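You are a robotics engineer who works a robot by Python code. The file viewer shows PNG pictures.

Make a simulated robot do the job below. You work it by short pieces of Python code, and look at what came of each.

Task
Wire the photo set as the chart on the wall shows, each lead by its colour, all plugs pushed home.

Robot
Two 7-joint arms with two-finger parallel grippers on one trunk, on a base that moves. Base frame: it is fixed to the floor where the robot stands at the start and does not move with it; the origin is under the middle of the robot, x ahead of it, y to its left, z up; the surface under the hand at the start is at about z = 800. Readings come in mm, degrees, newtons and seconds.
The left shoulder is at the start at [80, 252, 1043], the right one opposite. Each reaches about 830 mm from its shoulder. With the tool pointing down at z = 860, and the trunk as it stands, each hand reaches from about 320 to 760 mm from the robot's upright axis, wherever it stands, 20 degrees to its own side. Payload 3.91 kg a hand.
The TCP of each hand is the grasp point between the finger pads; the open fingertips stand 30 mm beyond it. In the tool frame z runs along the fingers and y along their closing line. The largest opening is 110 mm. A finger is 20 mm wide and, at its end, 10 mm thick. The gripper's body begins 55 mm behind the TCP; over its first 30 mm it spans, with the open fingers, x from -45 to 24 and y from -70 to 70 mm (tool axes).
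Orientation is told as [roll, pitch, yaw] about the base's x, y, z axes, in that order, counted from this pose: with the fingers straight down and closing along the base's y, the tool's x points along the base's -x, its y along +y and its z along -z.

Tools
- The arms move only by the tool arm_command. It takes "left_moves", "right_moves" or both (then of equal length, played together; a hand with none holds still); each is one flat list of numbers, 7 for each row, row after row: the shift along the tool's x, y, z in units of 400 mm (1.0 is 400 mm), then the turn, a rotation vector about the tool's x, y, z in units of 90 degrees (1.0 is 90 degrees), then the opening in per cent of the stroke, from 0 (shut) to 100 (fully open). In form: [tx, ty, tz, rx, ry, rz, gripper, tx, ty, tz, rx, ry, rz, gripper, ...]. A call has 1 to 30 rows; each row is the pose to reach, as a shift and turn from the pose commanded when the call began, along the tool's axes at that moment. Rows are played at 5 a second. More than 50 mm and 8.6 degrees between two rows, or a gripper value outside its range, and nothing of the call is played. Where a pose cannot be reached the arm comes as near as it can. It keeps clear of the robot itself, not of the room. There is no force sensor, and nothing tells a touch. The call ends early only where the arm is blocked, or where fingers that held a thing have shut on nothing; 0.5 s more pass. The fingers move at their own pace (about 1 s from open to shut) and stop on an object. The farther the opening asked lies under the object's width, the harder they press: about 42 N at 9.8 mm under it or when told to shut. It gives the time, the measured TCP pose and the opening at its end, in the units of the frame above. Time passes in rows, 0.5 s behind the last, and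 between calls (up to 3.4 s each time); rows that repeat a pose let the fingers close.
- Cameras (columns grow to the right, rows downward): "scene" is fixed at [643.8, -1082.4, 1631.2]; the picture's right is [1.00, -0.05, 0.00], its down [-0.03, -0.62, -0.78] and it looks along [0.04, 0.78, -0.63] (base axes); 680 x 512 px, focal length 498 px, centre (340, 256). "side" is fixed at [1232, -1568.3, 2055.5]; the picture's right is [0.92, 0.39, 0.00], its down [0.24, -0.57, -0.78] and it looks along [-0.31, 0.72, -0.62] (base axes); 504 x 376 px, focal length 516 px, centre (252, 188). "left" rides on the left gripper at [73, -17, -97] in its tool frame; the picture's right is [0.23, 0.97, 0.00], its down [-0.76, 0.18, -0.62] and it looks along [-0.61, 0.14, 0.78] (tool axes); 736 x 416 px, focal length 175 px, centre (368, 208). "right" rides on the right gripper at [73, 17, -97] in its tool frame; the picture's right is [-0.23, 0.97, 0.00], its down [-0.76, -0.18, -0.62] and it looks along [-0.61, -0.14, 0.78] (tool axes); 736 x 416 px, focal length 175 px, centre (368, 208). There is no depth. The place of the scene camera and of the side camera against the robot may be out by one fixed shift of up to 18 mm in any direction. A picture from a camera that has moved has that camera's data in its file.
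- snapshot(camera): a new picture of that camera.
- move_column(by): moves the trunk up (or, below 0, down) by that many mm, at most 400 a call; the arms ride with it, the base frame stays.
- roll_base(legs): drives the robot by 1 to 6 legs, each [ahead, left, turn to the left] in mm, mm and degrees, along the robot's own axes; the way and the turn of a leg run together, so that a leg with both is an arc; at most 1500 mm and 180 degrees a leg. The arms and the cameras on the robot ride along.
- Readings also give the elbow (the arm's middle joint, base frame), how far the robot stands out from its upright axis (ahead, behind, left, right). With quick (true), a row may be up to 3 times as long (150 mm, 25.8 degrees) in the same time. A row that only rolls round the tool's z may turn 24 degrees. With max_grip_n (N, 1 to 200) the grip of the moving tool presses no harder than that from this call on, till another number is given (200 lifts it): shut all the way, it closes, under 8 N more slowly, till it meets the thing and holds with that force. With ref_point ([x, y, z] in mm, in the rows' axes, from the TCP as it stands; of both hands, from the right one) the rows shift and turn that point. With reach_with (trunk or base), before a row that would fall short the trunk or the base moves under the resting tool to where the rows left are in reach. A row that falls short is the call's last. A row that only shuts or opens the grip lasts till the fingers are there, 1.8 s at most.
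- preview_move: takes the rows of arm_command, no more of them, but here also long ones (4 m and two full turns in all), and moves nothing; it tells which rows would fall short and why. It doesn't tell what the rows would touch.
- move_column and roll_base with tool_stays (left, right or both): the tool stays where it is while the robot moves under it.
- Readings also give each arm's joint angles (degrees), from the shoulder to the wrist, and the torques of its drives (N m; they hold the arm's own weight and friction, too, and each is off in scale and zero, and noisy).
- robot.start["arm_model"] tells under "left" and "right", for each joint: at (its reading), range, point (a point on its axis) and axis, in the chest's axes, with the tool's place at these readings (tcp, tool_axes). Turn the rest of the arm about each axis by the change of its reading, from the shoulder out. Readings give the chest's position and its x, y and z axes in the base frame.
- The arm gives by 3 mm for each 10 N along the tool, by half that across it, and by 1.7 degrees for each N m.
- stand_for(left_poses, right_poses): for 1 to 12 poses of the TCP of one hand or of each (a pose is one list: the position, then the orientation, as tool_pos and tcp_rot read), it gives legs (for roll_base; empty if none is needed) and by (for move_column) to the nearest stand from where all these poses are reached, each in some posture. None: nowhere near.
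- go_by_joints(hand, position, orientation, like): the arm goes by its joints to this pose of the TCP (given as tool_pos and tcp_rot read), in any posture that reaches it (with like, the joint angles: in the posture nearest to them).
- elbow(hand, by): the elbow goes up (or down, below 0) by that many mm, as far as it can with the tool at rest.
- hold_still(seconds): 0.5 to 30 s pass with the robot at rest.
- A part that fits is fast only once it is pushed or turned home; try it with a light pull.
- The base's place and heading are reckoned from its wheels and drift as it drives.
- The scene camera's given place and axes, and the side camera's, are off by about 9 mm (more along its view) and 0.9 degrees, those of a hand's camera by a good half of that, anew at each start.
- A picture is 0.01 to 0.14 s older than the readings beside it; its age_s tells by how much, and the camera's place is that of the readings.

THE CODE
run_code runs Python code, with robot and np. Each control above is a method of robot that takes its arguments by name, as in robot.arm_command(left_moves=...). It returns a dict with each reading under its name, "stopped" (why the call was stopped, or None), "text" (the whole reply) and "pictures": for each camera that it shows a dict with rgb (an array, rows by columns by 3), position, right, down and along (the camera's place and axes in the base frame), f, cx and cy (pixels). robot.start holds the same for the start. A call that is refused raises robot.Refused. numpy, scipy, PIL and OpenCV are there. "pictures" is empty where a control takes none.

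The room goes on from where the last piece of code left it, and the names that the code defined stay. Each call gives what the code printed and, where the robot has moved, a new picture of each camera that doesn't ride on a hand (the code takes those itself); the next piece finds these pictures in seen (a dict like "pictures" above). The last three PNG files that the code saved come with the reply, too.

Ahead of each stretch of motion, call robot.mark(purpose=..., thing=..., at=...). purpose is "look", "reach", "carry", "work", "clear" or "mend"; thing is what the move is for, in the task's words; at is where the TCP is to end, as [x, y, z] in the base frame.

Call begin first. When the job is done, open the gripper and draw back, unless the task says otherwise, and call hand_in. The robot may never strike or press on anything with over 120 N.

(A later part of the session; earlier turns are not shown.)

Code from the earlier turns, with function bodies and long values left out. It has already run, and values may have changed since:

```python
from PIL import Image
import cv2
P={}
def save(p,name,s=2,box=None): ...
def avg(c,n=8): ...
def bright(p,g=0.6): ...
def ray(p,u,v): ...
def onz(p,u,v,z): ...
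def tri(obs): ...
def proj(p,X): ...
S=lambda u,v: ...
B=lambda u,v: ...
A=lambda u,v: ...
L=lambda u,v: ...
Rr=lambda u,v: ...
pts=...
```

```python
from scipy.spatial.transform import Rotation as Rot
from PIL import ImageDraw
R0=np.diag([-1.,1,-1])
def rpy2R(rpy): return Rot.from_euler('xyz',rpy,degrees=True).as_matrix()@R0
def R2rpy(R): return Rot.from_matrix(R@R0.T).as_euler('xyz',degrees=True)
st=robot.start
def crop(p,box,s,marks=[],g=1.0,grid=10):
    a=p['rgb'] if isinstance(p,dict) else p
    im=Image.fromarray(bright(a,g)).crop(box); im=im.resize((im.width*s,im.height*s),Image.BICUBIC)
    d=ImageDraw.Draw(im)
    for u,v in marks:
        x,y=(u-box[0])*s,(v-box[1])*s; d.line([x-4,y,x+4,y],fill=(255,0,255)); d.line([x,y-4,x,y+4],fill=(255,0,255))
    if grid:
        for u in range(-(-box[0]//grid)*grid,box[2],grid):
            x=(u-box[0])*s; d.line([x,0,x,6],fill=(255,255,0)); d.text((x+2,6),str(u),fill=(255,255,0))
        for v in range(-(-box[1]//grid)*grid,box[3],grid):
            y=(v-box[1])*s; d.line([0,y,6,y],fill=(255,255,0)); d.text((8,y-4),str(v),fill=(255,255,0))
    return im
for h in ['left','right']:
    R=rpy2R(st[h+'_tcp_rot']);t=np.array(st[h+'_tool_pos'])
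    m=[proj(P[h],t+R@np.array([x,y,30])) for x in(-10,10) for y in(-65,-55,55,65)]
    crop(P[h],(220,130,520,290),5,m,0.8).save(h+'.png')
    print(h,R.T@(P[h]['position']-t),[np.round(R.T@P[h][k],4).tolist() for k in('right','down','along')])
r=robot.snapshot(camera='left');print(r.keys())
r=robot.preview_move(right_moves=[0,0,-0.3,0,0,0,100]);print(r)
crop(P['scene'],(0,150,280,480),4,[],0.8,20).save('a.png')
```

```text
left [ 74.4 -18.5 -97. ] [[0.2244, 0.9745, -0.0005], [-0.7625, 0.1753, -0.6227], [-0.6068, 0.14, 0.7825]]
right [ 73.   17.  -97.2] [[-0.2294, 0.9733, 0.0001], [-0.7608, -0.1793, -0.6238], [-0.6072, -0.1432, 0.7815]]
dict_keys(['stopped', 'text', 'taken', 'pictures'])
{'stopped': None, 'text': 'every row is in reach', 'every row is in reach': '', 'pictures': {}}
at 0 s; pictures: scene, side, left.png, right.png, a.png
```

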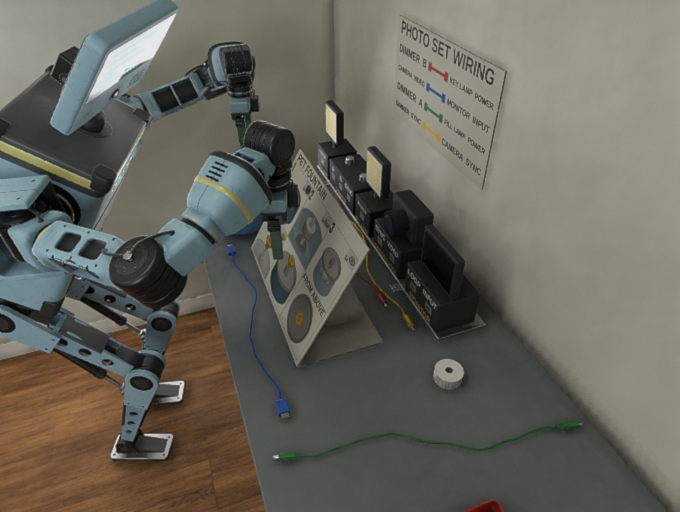

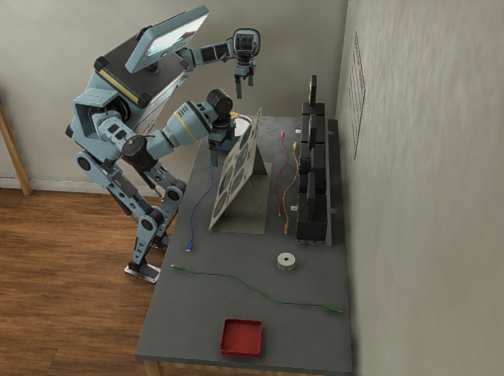

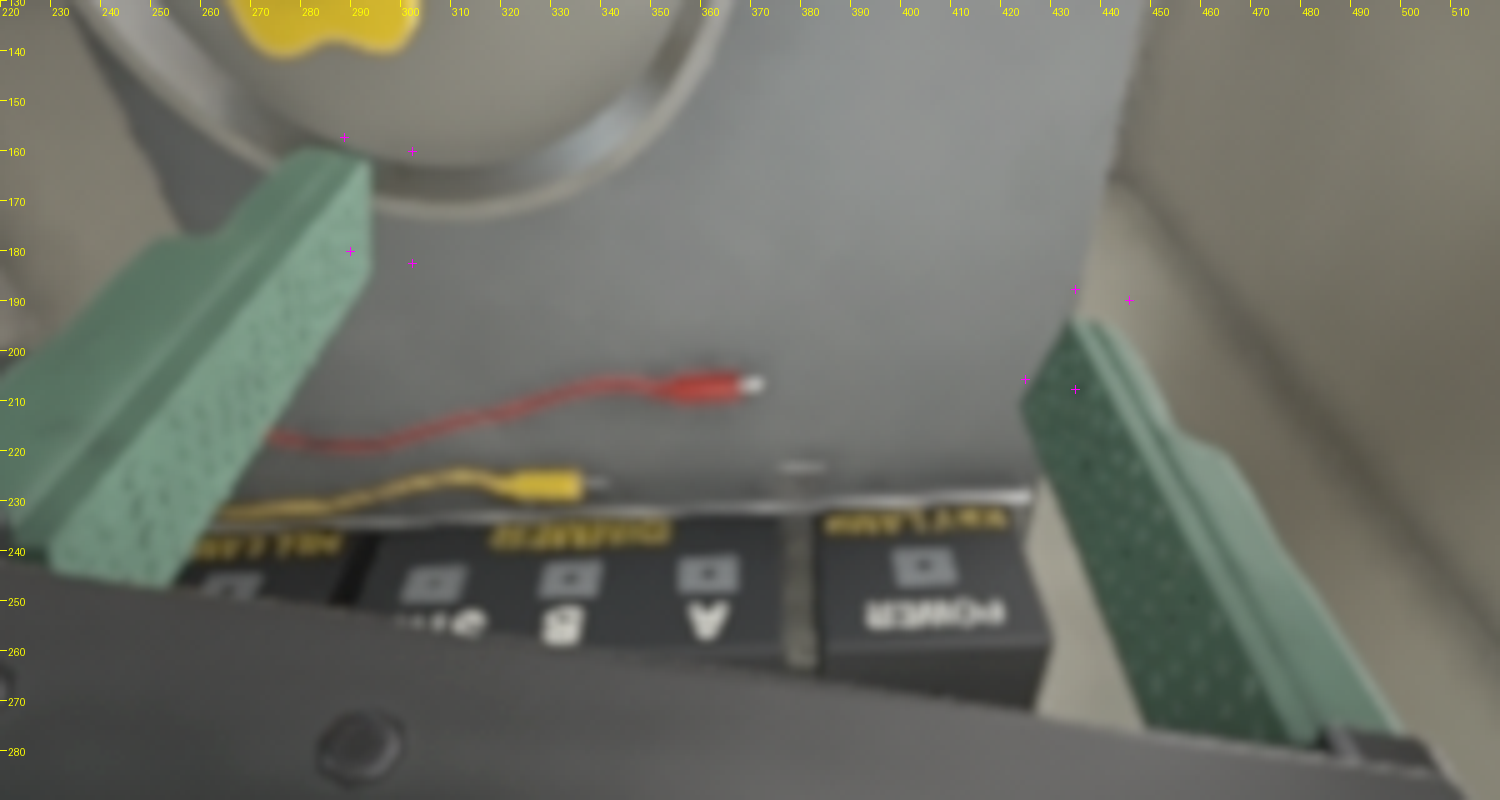

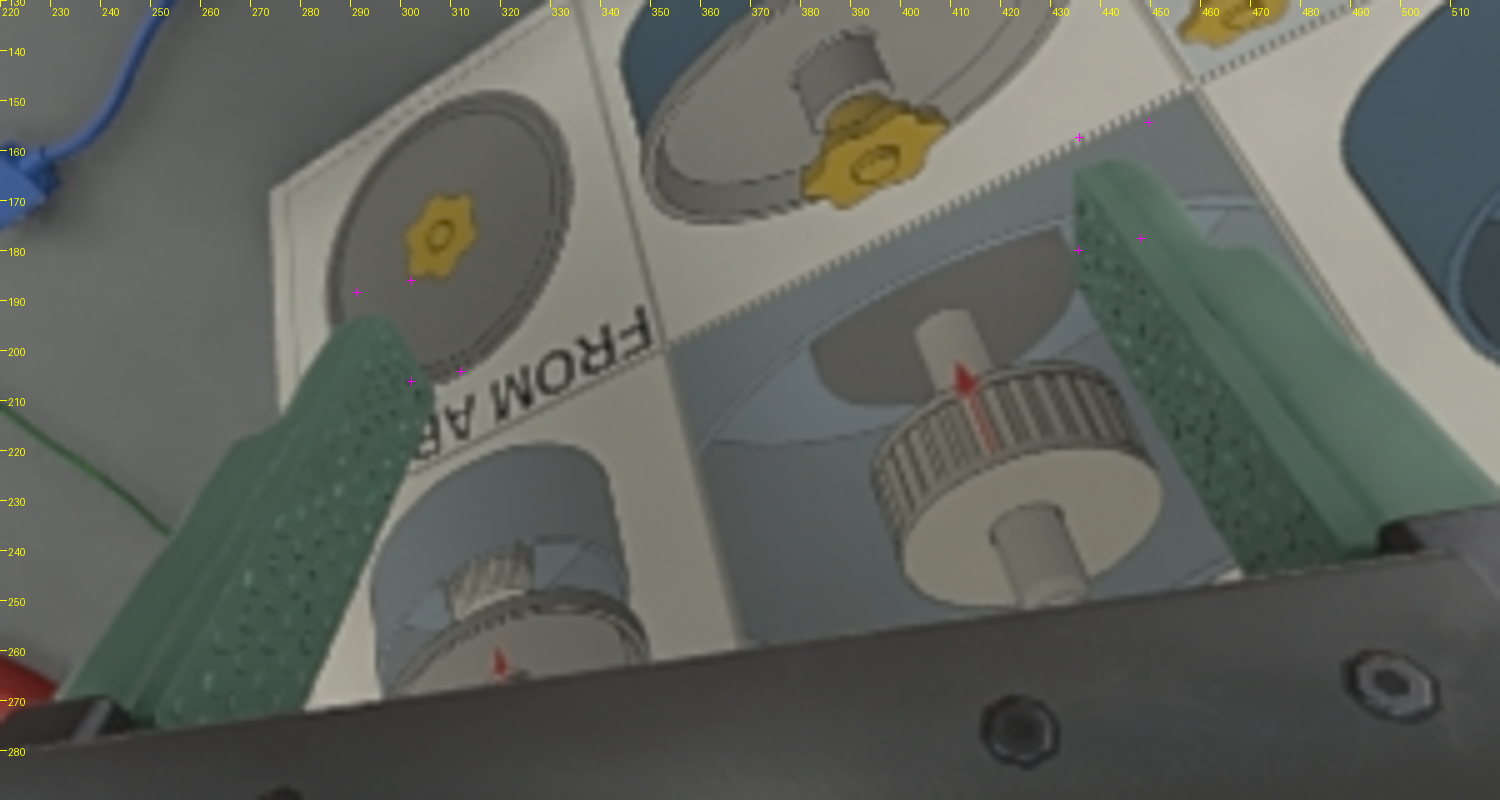

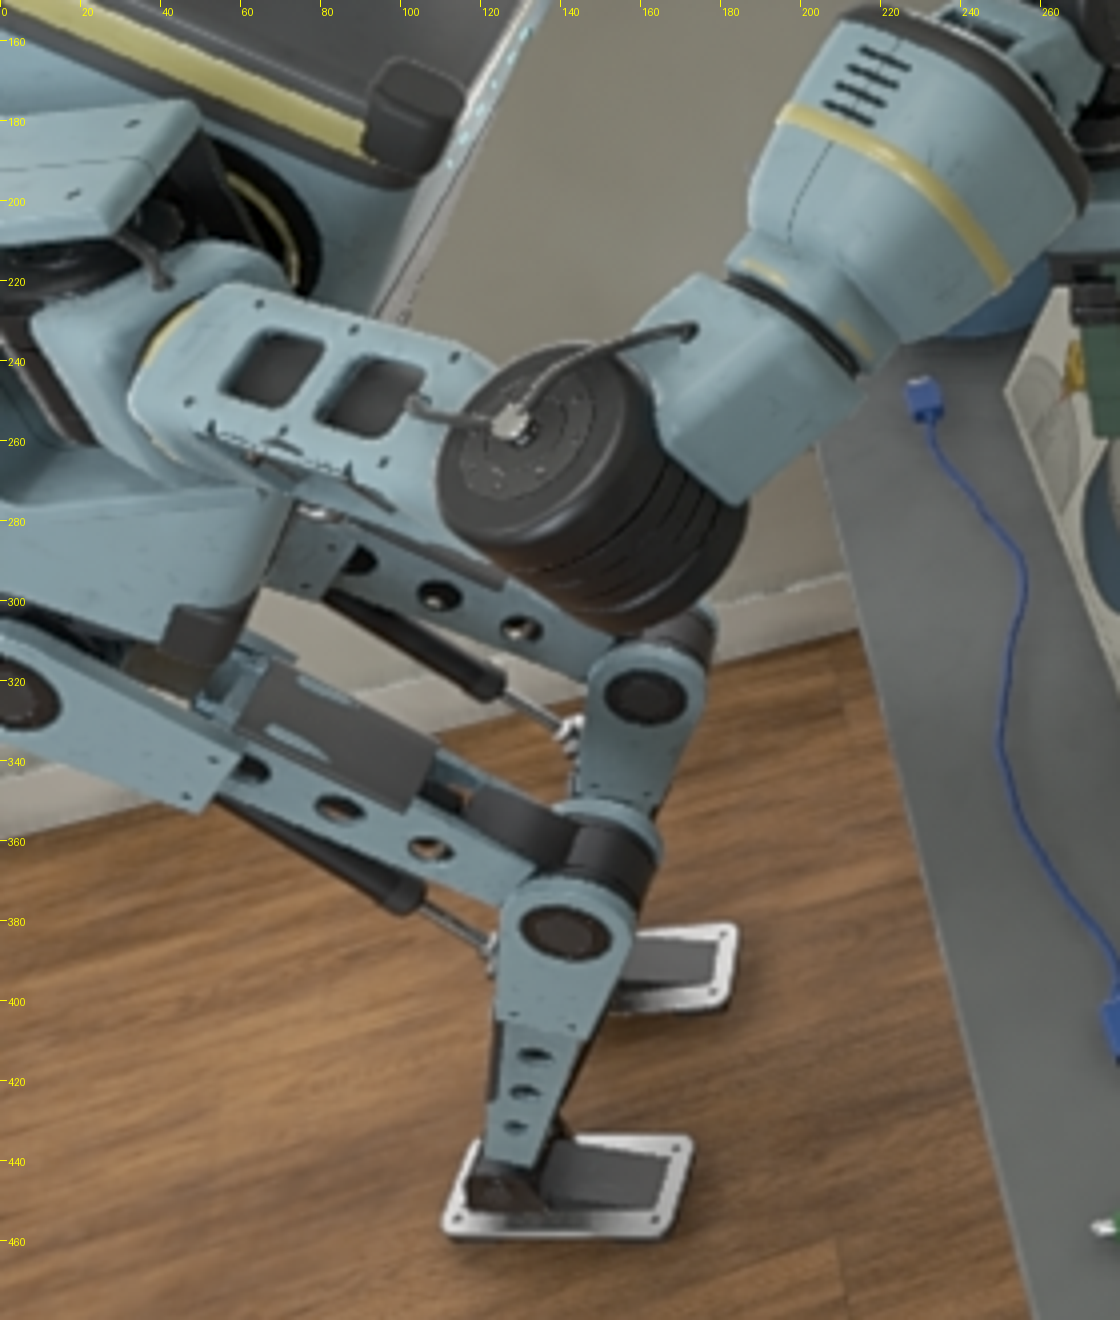

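```python
from scipy.optimize import least_squares
def corr(p,c):
    M=np.stack([p['right'],p['down'],p['along']],1)
    U,_,Vt=np.linalg.svd(M);M=U@Vt
    M2=M@Rot.from_rotvec(np.radians(c[3:6])).as_matrix()
    q=dict(p);q['position']=np.array(p['position'])+M@c[:3];q['right'],q['down'],q['along']=M2.T
    return q
def toolpose_from_cam(p,h):
    sg=1 if h=='right' else -1
    Mt=np.array([[-0.2294*sg,0.9733,0.0],[-0.7608,-0.1793*sg,-0.6238],[-0.6072,-0.1432*sg,0.7815]]).T
    M=np.stack([p['right'],p['down'],p['along']],1)
    R=M@Mt.T;U,_,Vt=np.linalg.svd(R);R=U@Vt
    return p['position']-R@np.array([73,17*sg,-97.1]),R
FT={'left':[((10,-55,30),(294.0,162.5)),((-10,-55,30),(294.4,184.0)),((10,-65,30),(280,159.3)),((10,55,30),(433.5,193.3)),((-10,55,30),(423.8,210.5))],
'right':[((10,55,30),(434.7,164)),((-10,55,30),(435.2,186.5)),((10,65,30),(447.5,161.5)),((10,-55,30),(298.5,193)),((-10,-55,30),(307.3,211)),((10,-65,30),(288,194))]}
known=[]
for h in FT:
    t,R=toolpose_from_cam(P[h],h);print(h,t,R2rpy(R))
    for X,uv in FT[h]: known.append((t+R@np.array(X),(h,)+uv))
tl=np.array(st['left_tool_pos']);tr=np.array(st['right_tool_pos'])
known+=[(tr+[0,-63,-30],A(428,533)),(tr+[0,57,-30],A(500,441)),(tl+[0,-63,-30],A(547,192)),(tl+[0,57,-30],A(604,128)),(tr+[0,-64,-30],S(696,647))]
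C=lambda u,v:('left',u/5+220,v/5+130)
pts.update({'KEY':[B(196,430),C(925,566)],'A':[B(261,522),C(708,574)],'B':[B(304,580),C(571,579)],'DS':[B(351,647),C(435,583)],'FILL':[B(432,760),C(228,590)]})
pts['pl_fl']=[B(162,458),C(1030,496)]
hts={'blueR':6,'blueL':6,'gr1':6,'gr1tip':6,'gr2':6,'redR':6,'redL':6,'redLtip':6,'yelR':6,'yelL':6,'bd_br':2,'pl_fr':3,'pl_br':3,'pl_fl':3,'bd_fr':3,'bd_fl':3}
cams=['scene','side','left','right'];names=list(pts)
x0=np.r_[np.zeros(24),820,np.concatenate([tri([(P[c],u,v) for c,u,v in pts[k]])[0] for k in names])]
def res(x):
    Q={c:corr(P[c],x[6*i:6*i+6]) for i,c in enumerate(cams)};r=[]
    for i,c in enumerate(cams):
        r+=list(x[6*i:6*i+3]/(15 if i<2 else 4))+list(x[6*i+3:6*i+6]/(0.8 if i<2 else .4))
    for X,(c,u,v) in known: r+=list((proj(Q[c],X)-[u,v])/0.7)
    for j,k in enumerate(names):
        X=x[25+3*j:28+3*j]
        for c,u,v in pts[k]: r+=list((proj(Q[c],X)-[u,v])/0.7)
        if k in hts: r.append((X[2]-x[24]-hts[k])/1.5)
    return np.array(r)
s=least_squares(res,x0,loss='soft_l1');x=s.x
print(s.cost,x[:24].reshape(4,6).round(2).tolist(),'ztab',x[24])
CC={c:x[6*i:6*i+6] for i,c in enumerate(cams)};Q0={c:corr(P[c],CC[c]) for c in cams}
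W={k:x[25+3*j:28+3*j] for j,k in enumerate(names)};ZT=x[24]
d=W['pl_fl']-W['pl_fr'];TH=np.arctan2(-d[0],d[1]);print(np.degrees(TH))
RT=Rot.from_euler('z',TH).as_matrix()
T=lambda X:RT.T@np.array(X)-[0,0,ZT]
for k in names: print(k,W[k],T(W[k]),[np.round(proj(Q0[c],W[k])-[u,v],1).tolist() for c,u,v in pts[k]])
for n,(c,u,v),z in [('tab1',S(512,660),0),('tab2',S(665,1275),0),('tabc',A(28,1468),0),('tabb',A(1110,1560),0),('tabl',L(880,340),0),('toeR',('scene',172,435),-ZT+15),('toeL',('scene',184,382),-ZT+15),('bd_bl',A(710,514),0),('strut',B(440,1360),2),('strut_l',A(688,572),2),('tray',A(485,1295),30),('tray2',A(660,1305),30)]:
    X=onz(Q0[c],u,v,ZT+z);print(n,X,T(X))
```

```text
left [ 450.6  210.5 1026.5] [ 0.   0.1 -0.1]
right [ 559.4 -238.4 1017.4] [-0.   0.   0.1]
25.898564709064885 [[-2.44, 10.5, 14.61, -0.18, -0.04, 0.33], [3.92, 5.71, 2.28, -0.7, -0.06, 0.3], [2.03, -4.99, 5.91, 0.22, 0.09, -0.54], [3.22, -5.74, 2.68, -0.03, -0.37, 0.01]] ztab 801.4201093770047
17.26950471003999
bd_fr [ 586.3 -425.4  803.9] [ 433.5 -580.3    2.5] [[-0.2, 0.0], [-0.4, -0.2], [0.1, 0.5]]
bd_br [ 769.3 -370.5  803.5] [ 624.7 -582.2    2.1] [[-0.1, -0.2], [0.0, 0.4]]
bd_tr [ 731.3 -376.3 1058.8] [ 586.6 -576.5  257.3] [[-0.0, -0.1], [-0.0, 0.3]]
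bd_tl [ 603.7   18.2 1063.9] [ 581.8 -161.9  262.5] [[-0.0, 0.3], [0.1, -0.3], [0.0, 0.0]]
bd_fl [460.  -27.  804.6] [ 431.2 -162.4    3.2] [[0.0, 0.1], [0.0, -0.0]]
pl_fr [ 887.7 -372.   804.3] [ 737.2 -618.8    2.9] [[0.1, 0.1], [-0.0, -0.3]]
pl_br [1000.6 -335.5  804.6] [ 855.9 -617.5    3.2] [[-0.1, 0.0], [0.2, 0.1]]
pl_fl [645.  408.3 804.6] [737.2 198.4   3.2] [[0.5, -0.5], [-0.1, -0.7]]
blueR [ 559.6 -520.5  807.2] [ 379.9 -663.2    5.8] [[-0.3, -0.0], [0.2, 0.1], [0.0, 0.2]]
blueL [408.5 -36.8 807.2] [ 379.2 -156.4    5.8] [[-0.2, -0.1], [-0.0, 0.1]]
gr1 [ 571.3 -620.2  807. ] [ 361.5 -761.8    5.6] [[0.4, -0.1], [0.3, -0.0], [-0.4, -0.4]]
gr1tip [ 548.8 -621.3  807.6] [ 339.6 -756.2    6.2] [[0.0, 0.3], [0.2, -0.5], [0.0, -0.1]]
gr2 [1081.4 -591.2  807.4] [ 857.1 -885.5    6. ] [[-0.0, 0.1], [0.1, -0.1]]
redR [ 780.8 -242.   807.3] [ 673.8 -462.9    5.9] [[0.1, -0.1], [-0.2, -0.0]]
redL [611.8 238.6 810.3] [655.   46.2   8.9] [[-0.6, -1.3], [1.5, -0.6], [-0.3, 0.2]]
redLtip [610.1 258.9 805.7] [659.5  66.1   4.3] [[0.6, 1.2], [-1.0, 0.3], [0.3, -0.1]]
yelR [ 832.  -318.   807.5] [ 700.1 -550.7    6.1] [[-0.1, -0.3], [-0.0, 0.9]]
yelL [694.4 172.6 807.7] [714.4 -41.4   6.3] [[0.1, 0.2], [0.1, -0.1]]
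roll [ 886.3 -468.6  824. ] [ 707.2 -710.6   22.6] [[-0.0, 0.1], [0.1, -0.2]]
mon_tfr [ 885.1 -358.2  891.9] [ 738.9 -604.8   90.5] [[-0.0, 0.3], [0.1, -0.5]]
mon_tbr [ 974.4 -330.7  889.9] [ 832.3 -605.1   88.4] [[-0.0, -0.3], [-0.1, 0.6]]
key_tfl [650.5 385.3 897. ] [735.5 174.8  95.6] [[0.0, 0.1], [-0.0, -0.2]]
knob [429.6 118.7 932.3] [445.4 -14.2 130.9] [[-1.5, 0.1], [0.0, 0.1]]
KEY [661.8 351.5 849.8] [736.3 139.2  48.3] [[-0.0, 0.1], [0.0, 0.1]]
A [692.4 255.5 848.5] [737.   38.4  47.1] [[0.1, -0.1], [-0.0, -0.1]]
B [710.3 193.8 850. ] [735.8 -25.8  48.5] [[-0.1, 0.1], [0.0, 0.1]]
DS [729.2 131.8 849.6] [735.4 -90.7  48.2] [[-0.1, 0.1], [0.0, 0.1]]
FILL [759.2  35.6 849. ] [ 735.5 -191.4   47.6] [[-0.1, 0.1], [0.0, 0.1]]
tab1 [347.4 -82.  801.4] [ 307.4 -181.5   -0. ]
tab2 [ 540.2 -707.1  801.4] [ 305.9 -835.5   -0. ]
tabc [ 617.4 -940.9  801.4] [  310.3 -1081.7     0. ]
tabb [1180.8 -766.   801.4] [  900.1 -1082.     -0. ]
tabl [493.  367.2 801.4] [579.8 204.3  -0. ]
toeR [ 93.8 -68.6  15. ] [  69.2  -93.3 -786.4]
toeL [ 93.5 159.6  15. ] [ 136.6  124.6 -786.4]
bd_bl [644.   31.9 801.4] [ 624.5 -160.7    0. ]
strut [ 733.8 -293.7  803.4] [ 613.5 -498.3    2. ]
strut_l [656.9 -49.9 803.4] [ 612.5 -242.6    2. ]
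tray [ 811.5 -759.2  831.4] [ 549.5 -965.9   30. ]
tray2 [ 906.3 -727.1  831.4] [ 649.6 -963.4   30. ]
at 0 s; pictures: none, as the robot has not moved
```

```python
Ti=lambda X:(np.array(X,float)+[0,0,ZT])@RT.T
def onplane(p,u,v,ax,val):
    o,d=ray(p,u,v);o=T(o);d=RT.T@d;return o+d*(val-o[ax])/d[ax]
for n,(c,u,v) in {'CS':B(540,903),'VID':B(612,1007),'LOOP':B(738,1184),'INP':B(831,1310),'cam_tl':B(510,775),'cam_tr':B(668,982),'mon_tl':B(708,1040),'fill_tl':B(395,622),'fill_tr':B(487,737),'dim_tl':B(240,413),'dim_tr':B(386,608)}.items():
    print(n,onplane(Q0[c],u,v,0,737))
for k,o in {'lamp_tfr':[B(562,447),A(905,330)],'lampK_tfl':[B(213,72),A(908,76)],'lampK_tbl':[B(250,62),A(933,77)],'lampK_bbr':[B(320,310),A(922,235)],'lampF_tfl':[B(465,350),A(903,272)],'mon_tfl':[B(812,818),A(893,562)],'mon_tbr':[B(1050,1025),A(925,680)],'cam_tbr':[B(860,755),A(975,535)],'cam_tfr':[B(760,775),A(912,535)],'lens_c':[B(590,800),A(850,530)],'lens_top':[B(578,730),A(852,492)]}.items():
    x,e=tri([(Q0[c],u,v) for c,u,v in o]);print(k,T(x),e)
print('lens',[onplane(Q0['scene'],*B(u,v)[1:],1,-335) for u,v in[(590,800),(575,735),(610,875)]])
print('strut top',onplane(Q0['side'],*A(637,425)[1:],1,-242))
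for h in (60,70,80,90):
    X=np.array([onplane(Q0['left'],u/2,v/2,2,h) for u,v in[(420,120),(440,40),(480,265),(620,345),(700,310),(740,200),(700,80),(620,5)]])
    s=least_squares(lambda c:np.linalg.norm(X[:,:2]-c[:2],axis=1)-c[2],[445,0,90]);print(h,s.x)
def ortho(p,ur,vr,h,s=2,g=0.8):
    us=np.arange(ur[1],ur[0],-1/s);vs=np.arange(vr[1],vr[0],-1/s)
    U,V=np.meshgrid(us,vs,indexing='ij');X=Ti(np.stack([U,V,np.full_like(U,h)],-1));m=proj(p,X).astype(np.float32)-0.5
    return cv2.remap(bright(p,g),m[...,0],m[...,1],cv2.INTER_CUBIC)
Image.fromarray(np.vstack([ortho(Q0[c],(290,930),(-1000,230),5,1.2) for c in('scene','side')])).save('a.png')
save(bright(P['scene']),'b.png',6,(180,30,320,270))
```

```text
CS [ 737. -308.   49.]
VID [ 737.  -379.8   46.9]
LOOP [ 737.  -492.    45.8]
INP [ 737.  -565.2   47. ]
cam_tl [ 737.  -272.2   91.5]
cam_tr [ 737.  -424.    92.9]
mon_tl [ 737.  -458.6   90.7]
fill_tl [ 737.  -141.8   91.6]
fill_tr [ 737.  -247.3   95.2]
dim_tl [737.   68.5  93.3]
dim_tr [ 737.  -130.7   92.7]
lamp_tfr [ 768.5 -237.1  227.3] [4.2 4.2]
lampK_tfl [767.8 190.3 221.4] [0.5 0.5]
lampK_tbl [789.1 192.3 221.7] [0.7 0.7]
lampK_bbr [786.3  82.  131.9] [2.9 2.9]
lampF_tfl [ 766.6 -142.6  223.3] [1.3 1.3]
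mon_tfl [ 764.9 -466.9  192.2] [0.3 0.3]
mon_tbr [ 786.2 -591.7  190.2] [3.2 3.2]
cam_tbr [ 822.3 -402.5  167.6] [3. 3.]
cam_tfr [ 778.7 -404.4  168.2] [1.3 1.3]
lens_c [ 736.3 -348.9  129.7] [0.4 0.4]
lens_top [ 736.2 -334.9  153.9] [0.2 0.2]
lens [array([ 743.5, -335. ,  118.3]), array([ 734.9, -335. ,  151.7]), array([ 755. , -335. ,   77.7])]
strut top [ 571.6 -242.   139.5]
60 [446.3 -20.1  93.5]
70 [445.2 -16.3  89.9]
80 [444.1 -12.6  86.2]
90 [443.   -8.9  82.5]
at 0 s; pictures: a.png, b.png
```

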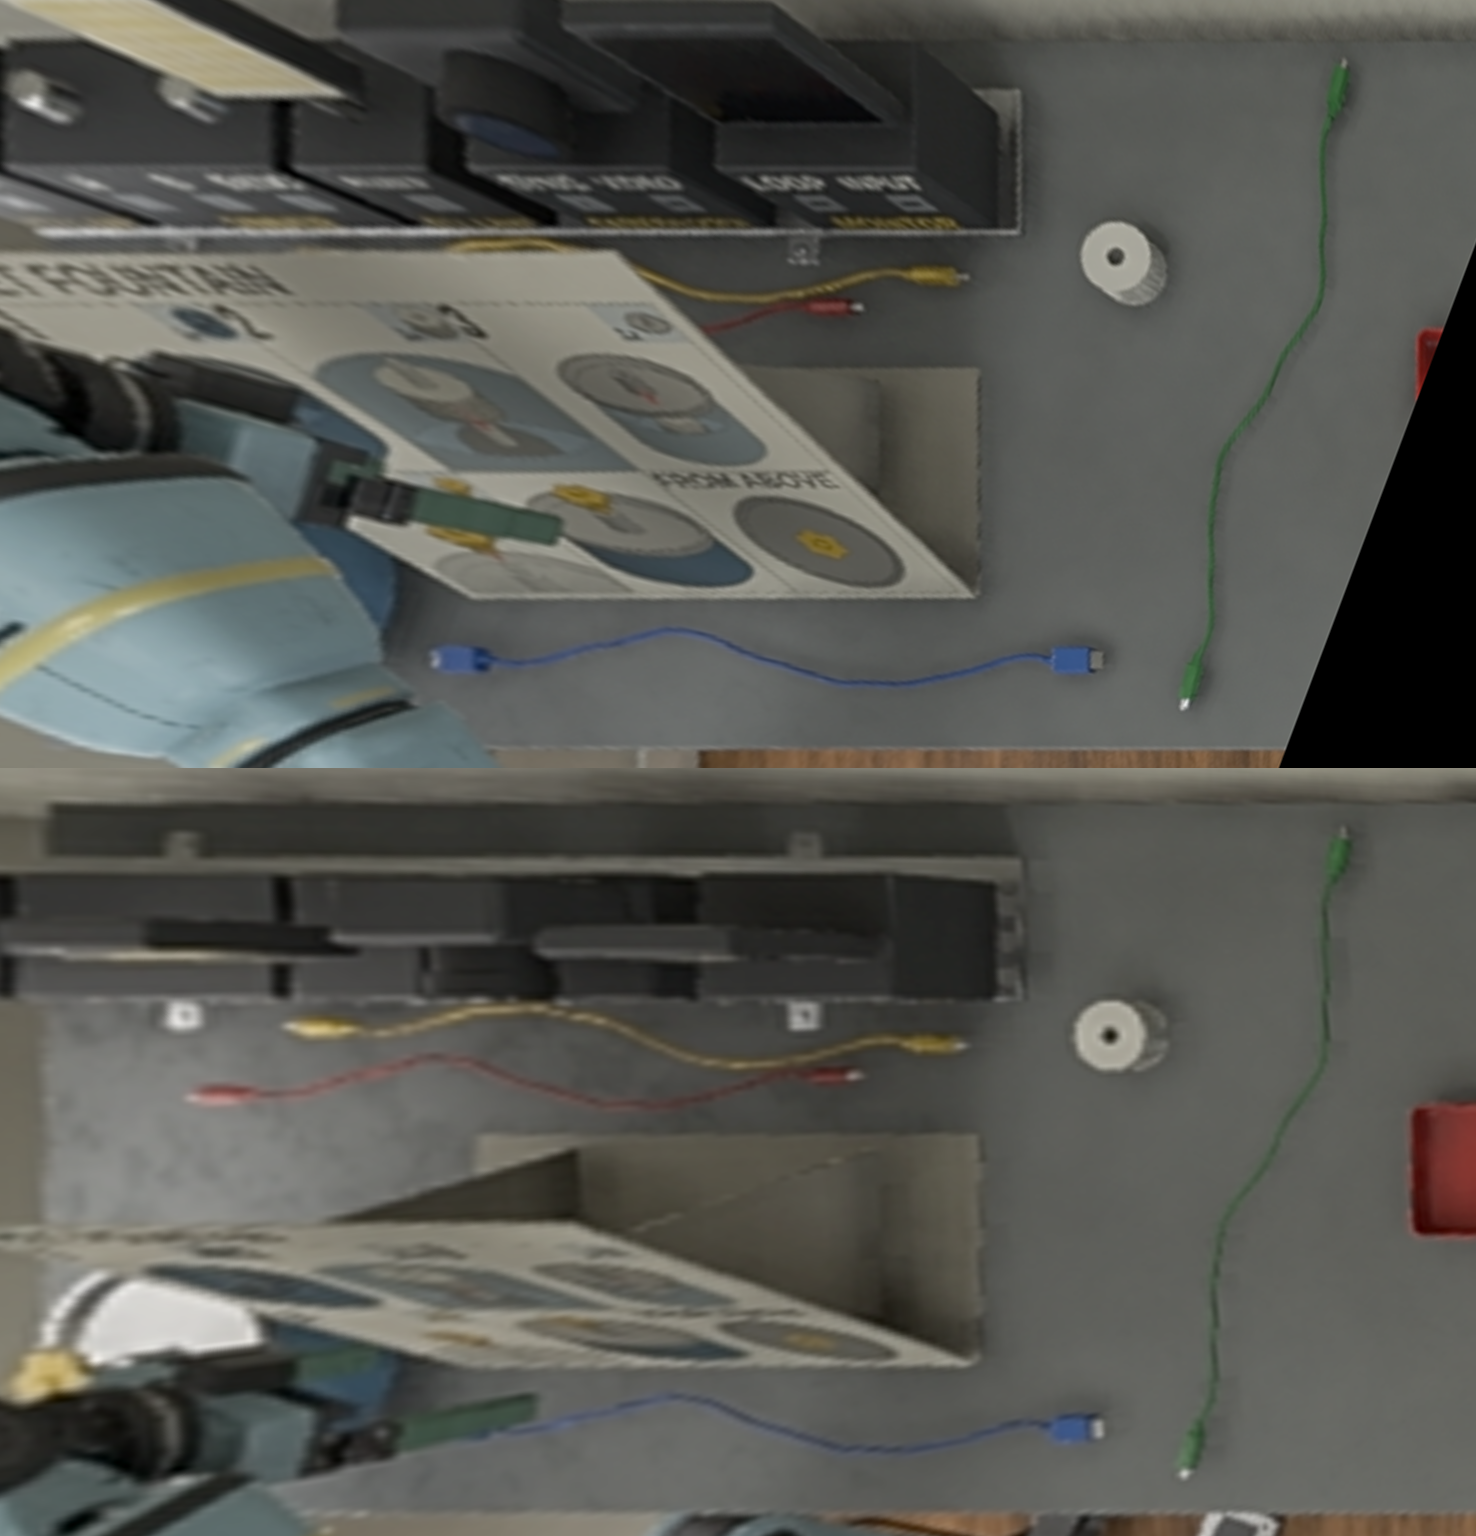

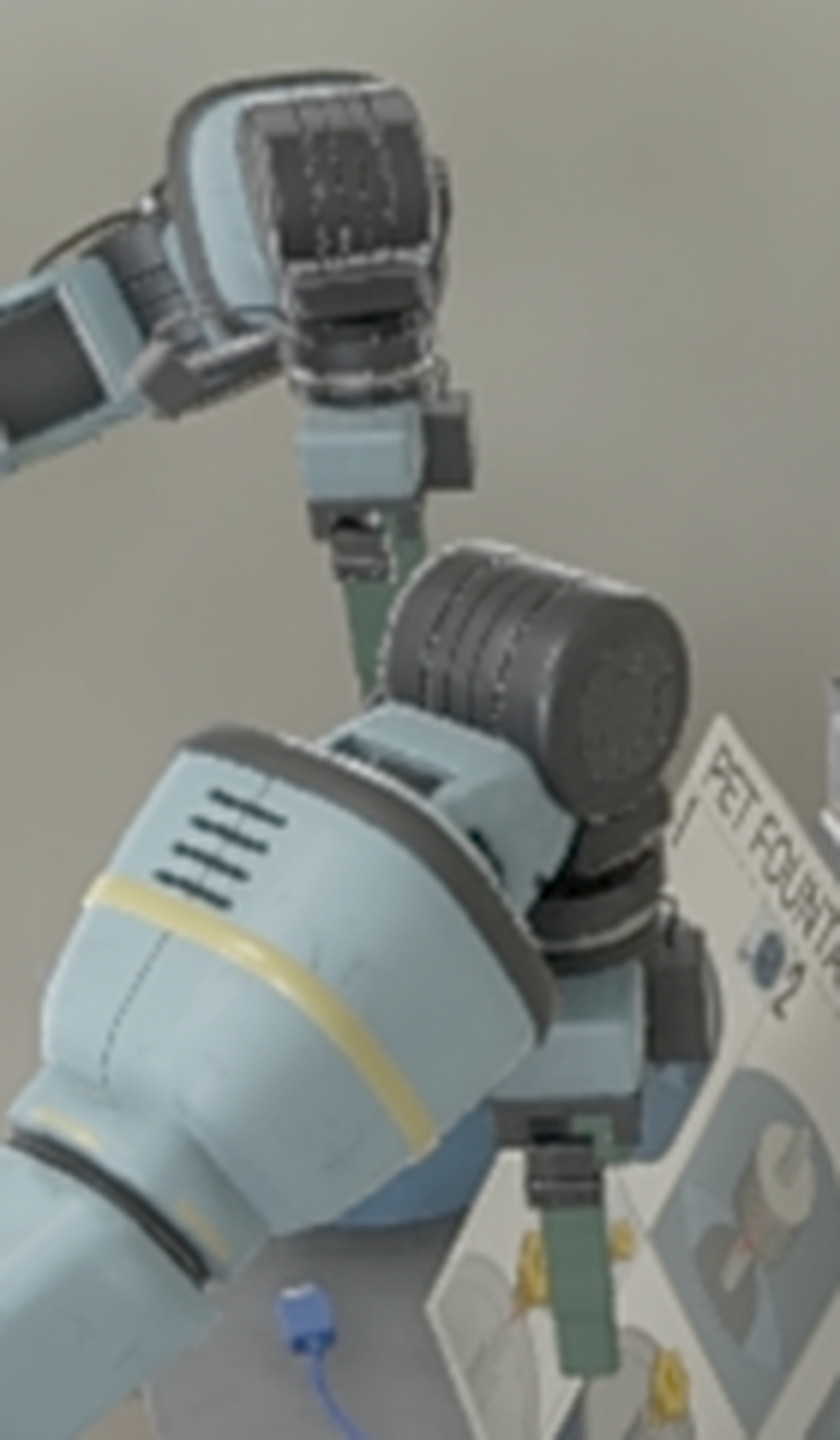

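```python
AM=st['arm_model']
def rotax(a,t):
    K=np.array([[0,-a[2],a[1]],[a[2],0,-a[0]],[-a[1],a[0],0]]);return np.eye(3)+np.sin(t)*K+(1-np.cos(t))*K@K
AMn={h:dict(at=np.array(m['at']),pt=np.array(m['point']),ax=np.array([np.array(a)/np.linalg.norm(a) for a in m['axis']]),tcp=np.array(m['tcp']),R=np.array(m['tool_axes']).T,rg=np.array(m['range'])) for h,m in AM.items()}
def fk(h,q,ch):
    m=AMn[h];R=ch[1].copy();t=np.array(ch[0],float);ps=[];axs=[]
    for i in range(7):
        ps.append(R@m['pt'][i]+t);axs.append(R@m['ax'][i])
        Ri=rotax(m['ax'][i],np.radians(q[i]-m['at'][i]));t=t+R@(m['pt'][i]-Ri@m['pt'][i]);R=R@Ri
    return R@m['tcp']+t,R@m['R'],np.array(ps),np.array(axs)
def chest(r): return np.array(r['chest position']),np.array(r['chest axes']).T
for h in('left','right'):
    t,R,ps,axs=fk(h,st[h+'_joint angles'],chest(st));print(t,R2rpy(R),ps)
def boxlines(lo,hi):
    L=[]
    for a in range(3):
        for i in(0,1):
            for j in(0,1):
                p=[0,0,0];p[(a+1)%3]=(lo,hi)[i][(a+1)%3];p[(a+2)%3]=(lo,hi)[j][(a+2)%3];q=list(p);p[a]=lo[a];q[a]=hi[a];L.append(np.array([p,q],float))
    return L
def circ(c,a,r,n=24):
    a=a/np.linalg.norm(a);e=np.cross(a,[0.3,0.5,0.81]);e/=np.linalg.norm(e);f=np.cross(a,e);t=np.linspace(0,2*np.pi,n+1)[:,None]
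    return c+r*(np.cos(t)*e+np.sin(t)*f)
def overlay(p,box,s,lines,g=0.7,marks=[],col=(255,0,255),grid=10):
    im=crop(p,box,s,marks,g,grid);d=ImageDraw.Draw(im)
    for l in lines:
        uv=(proj(p,l)-box[:2])*s;d.line([tuple(a) for a in uv],fill=col)
    return im
GB=[((-24,-62,-75),(24,62,-55)),((-24,-45,-130),(24,45,-75)),((-45,-25,-125),(-24,25,-75)),((-10,-65,-55),(10,-55,30))]
lines=[]
for h in('left','right'):
    t,R,ps,axs=fk(h,st[h+'_joint angles'],chest(st))
    for lo,hi in GB: lines+=[l@R.T+t for l in boxlines(lo,hi)]
    a=ps[3]-ps[5];a/=np.linalg.norm(a)
    lines+=[circ(ps[5]+a*d,a,r) for d,r in[(75,70),(135,70),(185,45)]]+[circ(ps[5]+axs[5]*d,axs[5],40) for d in(-40,40)]
    lines+=[circ(Q0[h]['position'],Q0[h]['along'],10)]
overlay(Q0['scene'],(170,30,320,270),6,lines).save('a.png')
overlay(Q0['side'],(170,20,280,175),9,lines).save('b.png')
```

```text
[ 450.1  212.5 1026.4] [-0.   0.   0.1] [[  78.5  182.3 1043.2]
 [  78.5  252.3 1043.2]
 [ 150.2  321.5 1049.5]
 [ 335.   463.5 1078.7]
 [ 389.9  391.6 1127.4]
 [ 450.2  212.5 1216.4]
 [ 450.3  212.5 1161.4]]
[ 558.6 -238.6 1017.6] [-0.1 -0.  -0.1] [[  78.5 -181.7 1043.2]
 [  78.5 -251.7 1043.2]
 [ 157.5 -312.5 1049.2]
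 [ 357.8 -432.3 1075.8]
 [ 437.4 -383.6 1118.7]
 [ 558.5 -238.4 1207.6]
 [ 558.6 -238.5 1152.6]]
at 0 s; pictures: a.png, b.png
```

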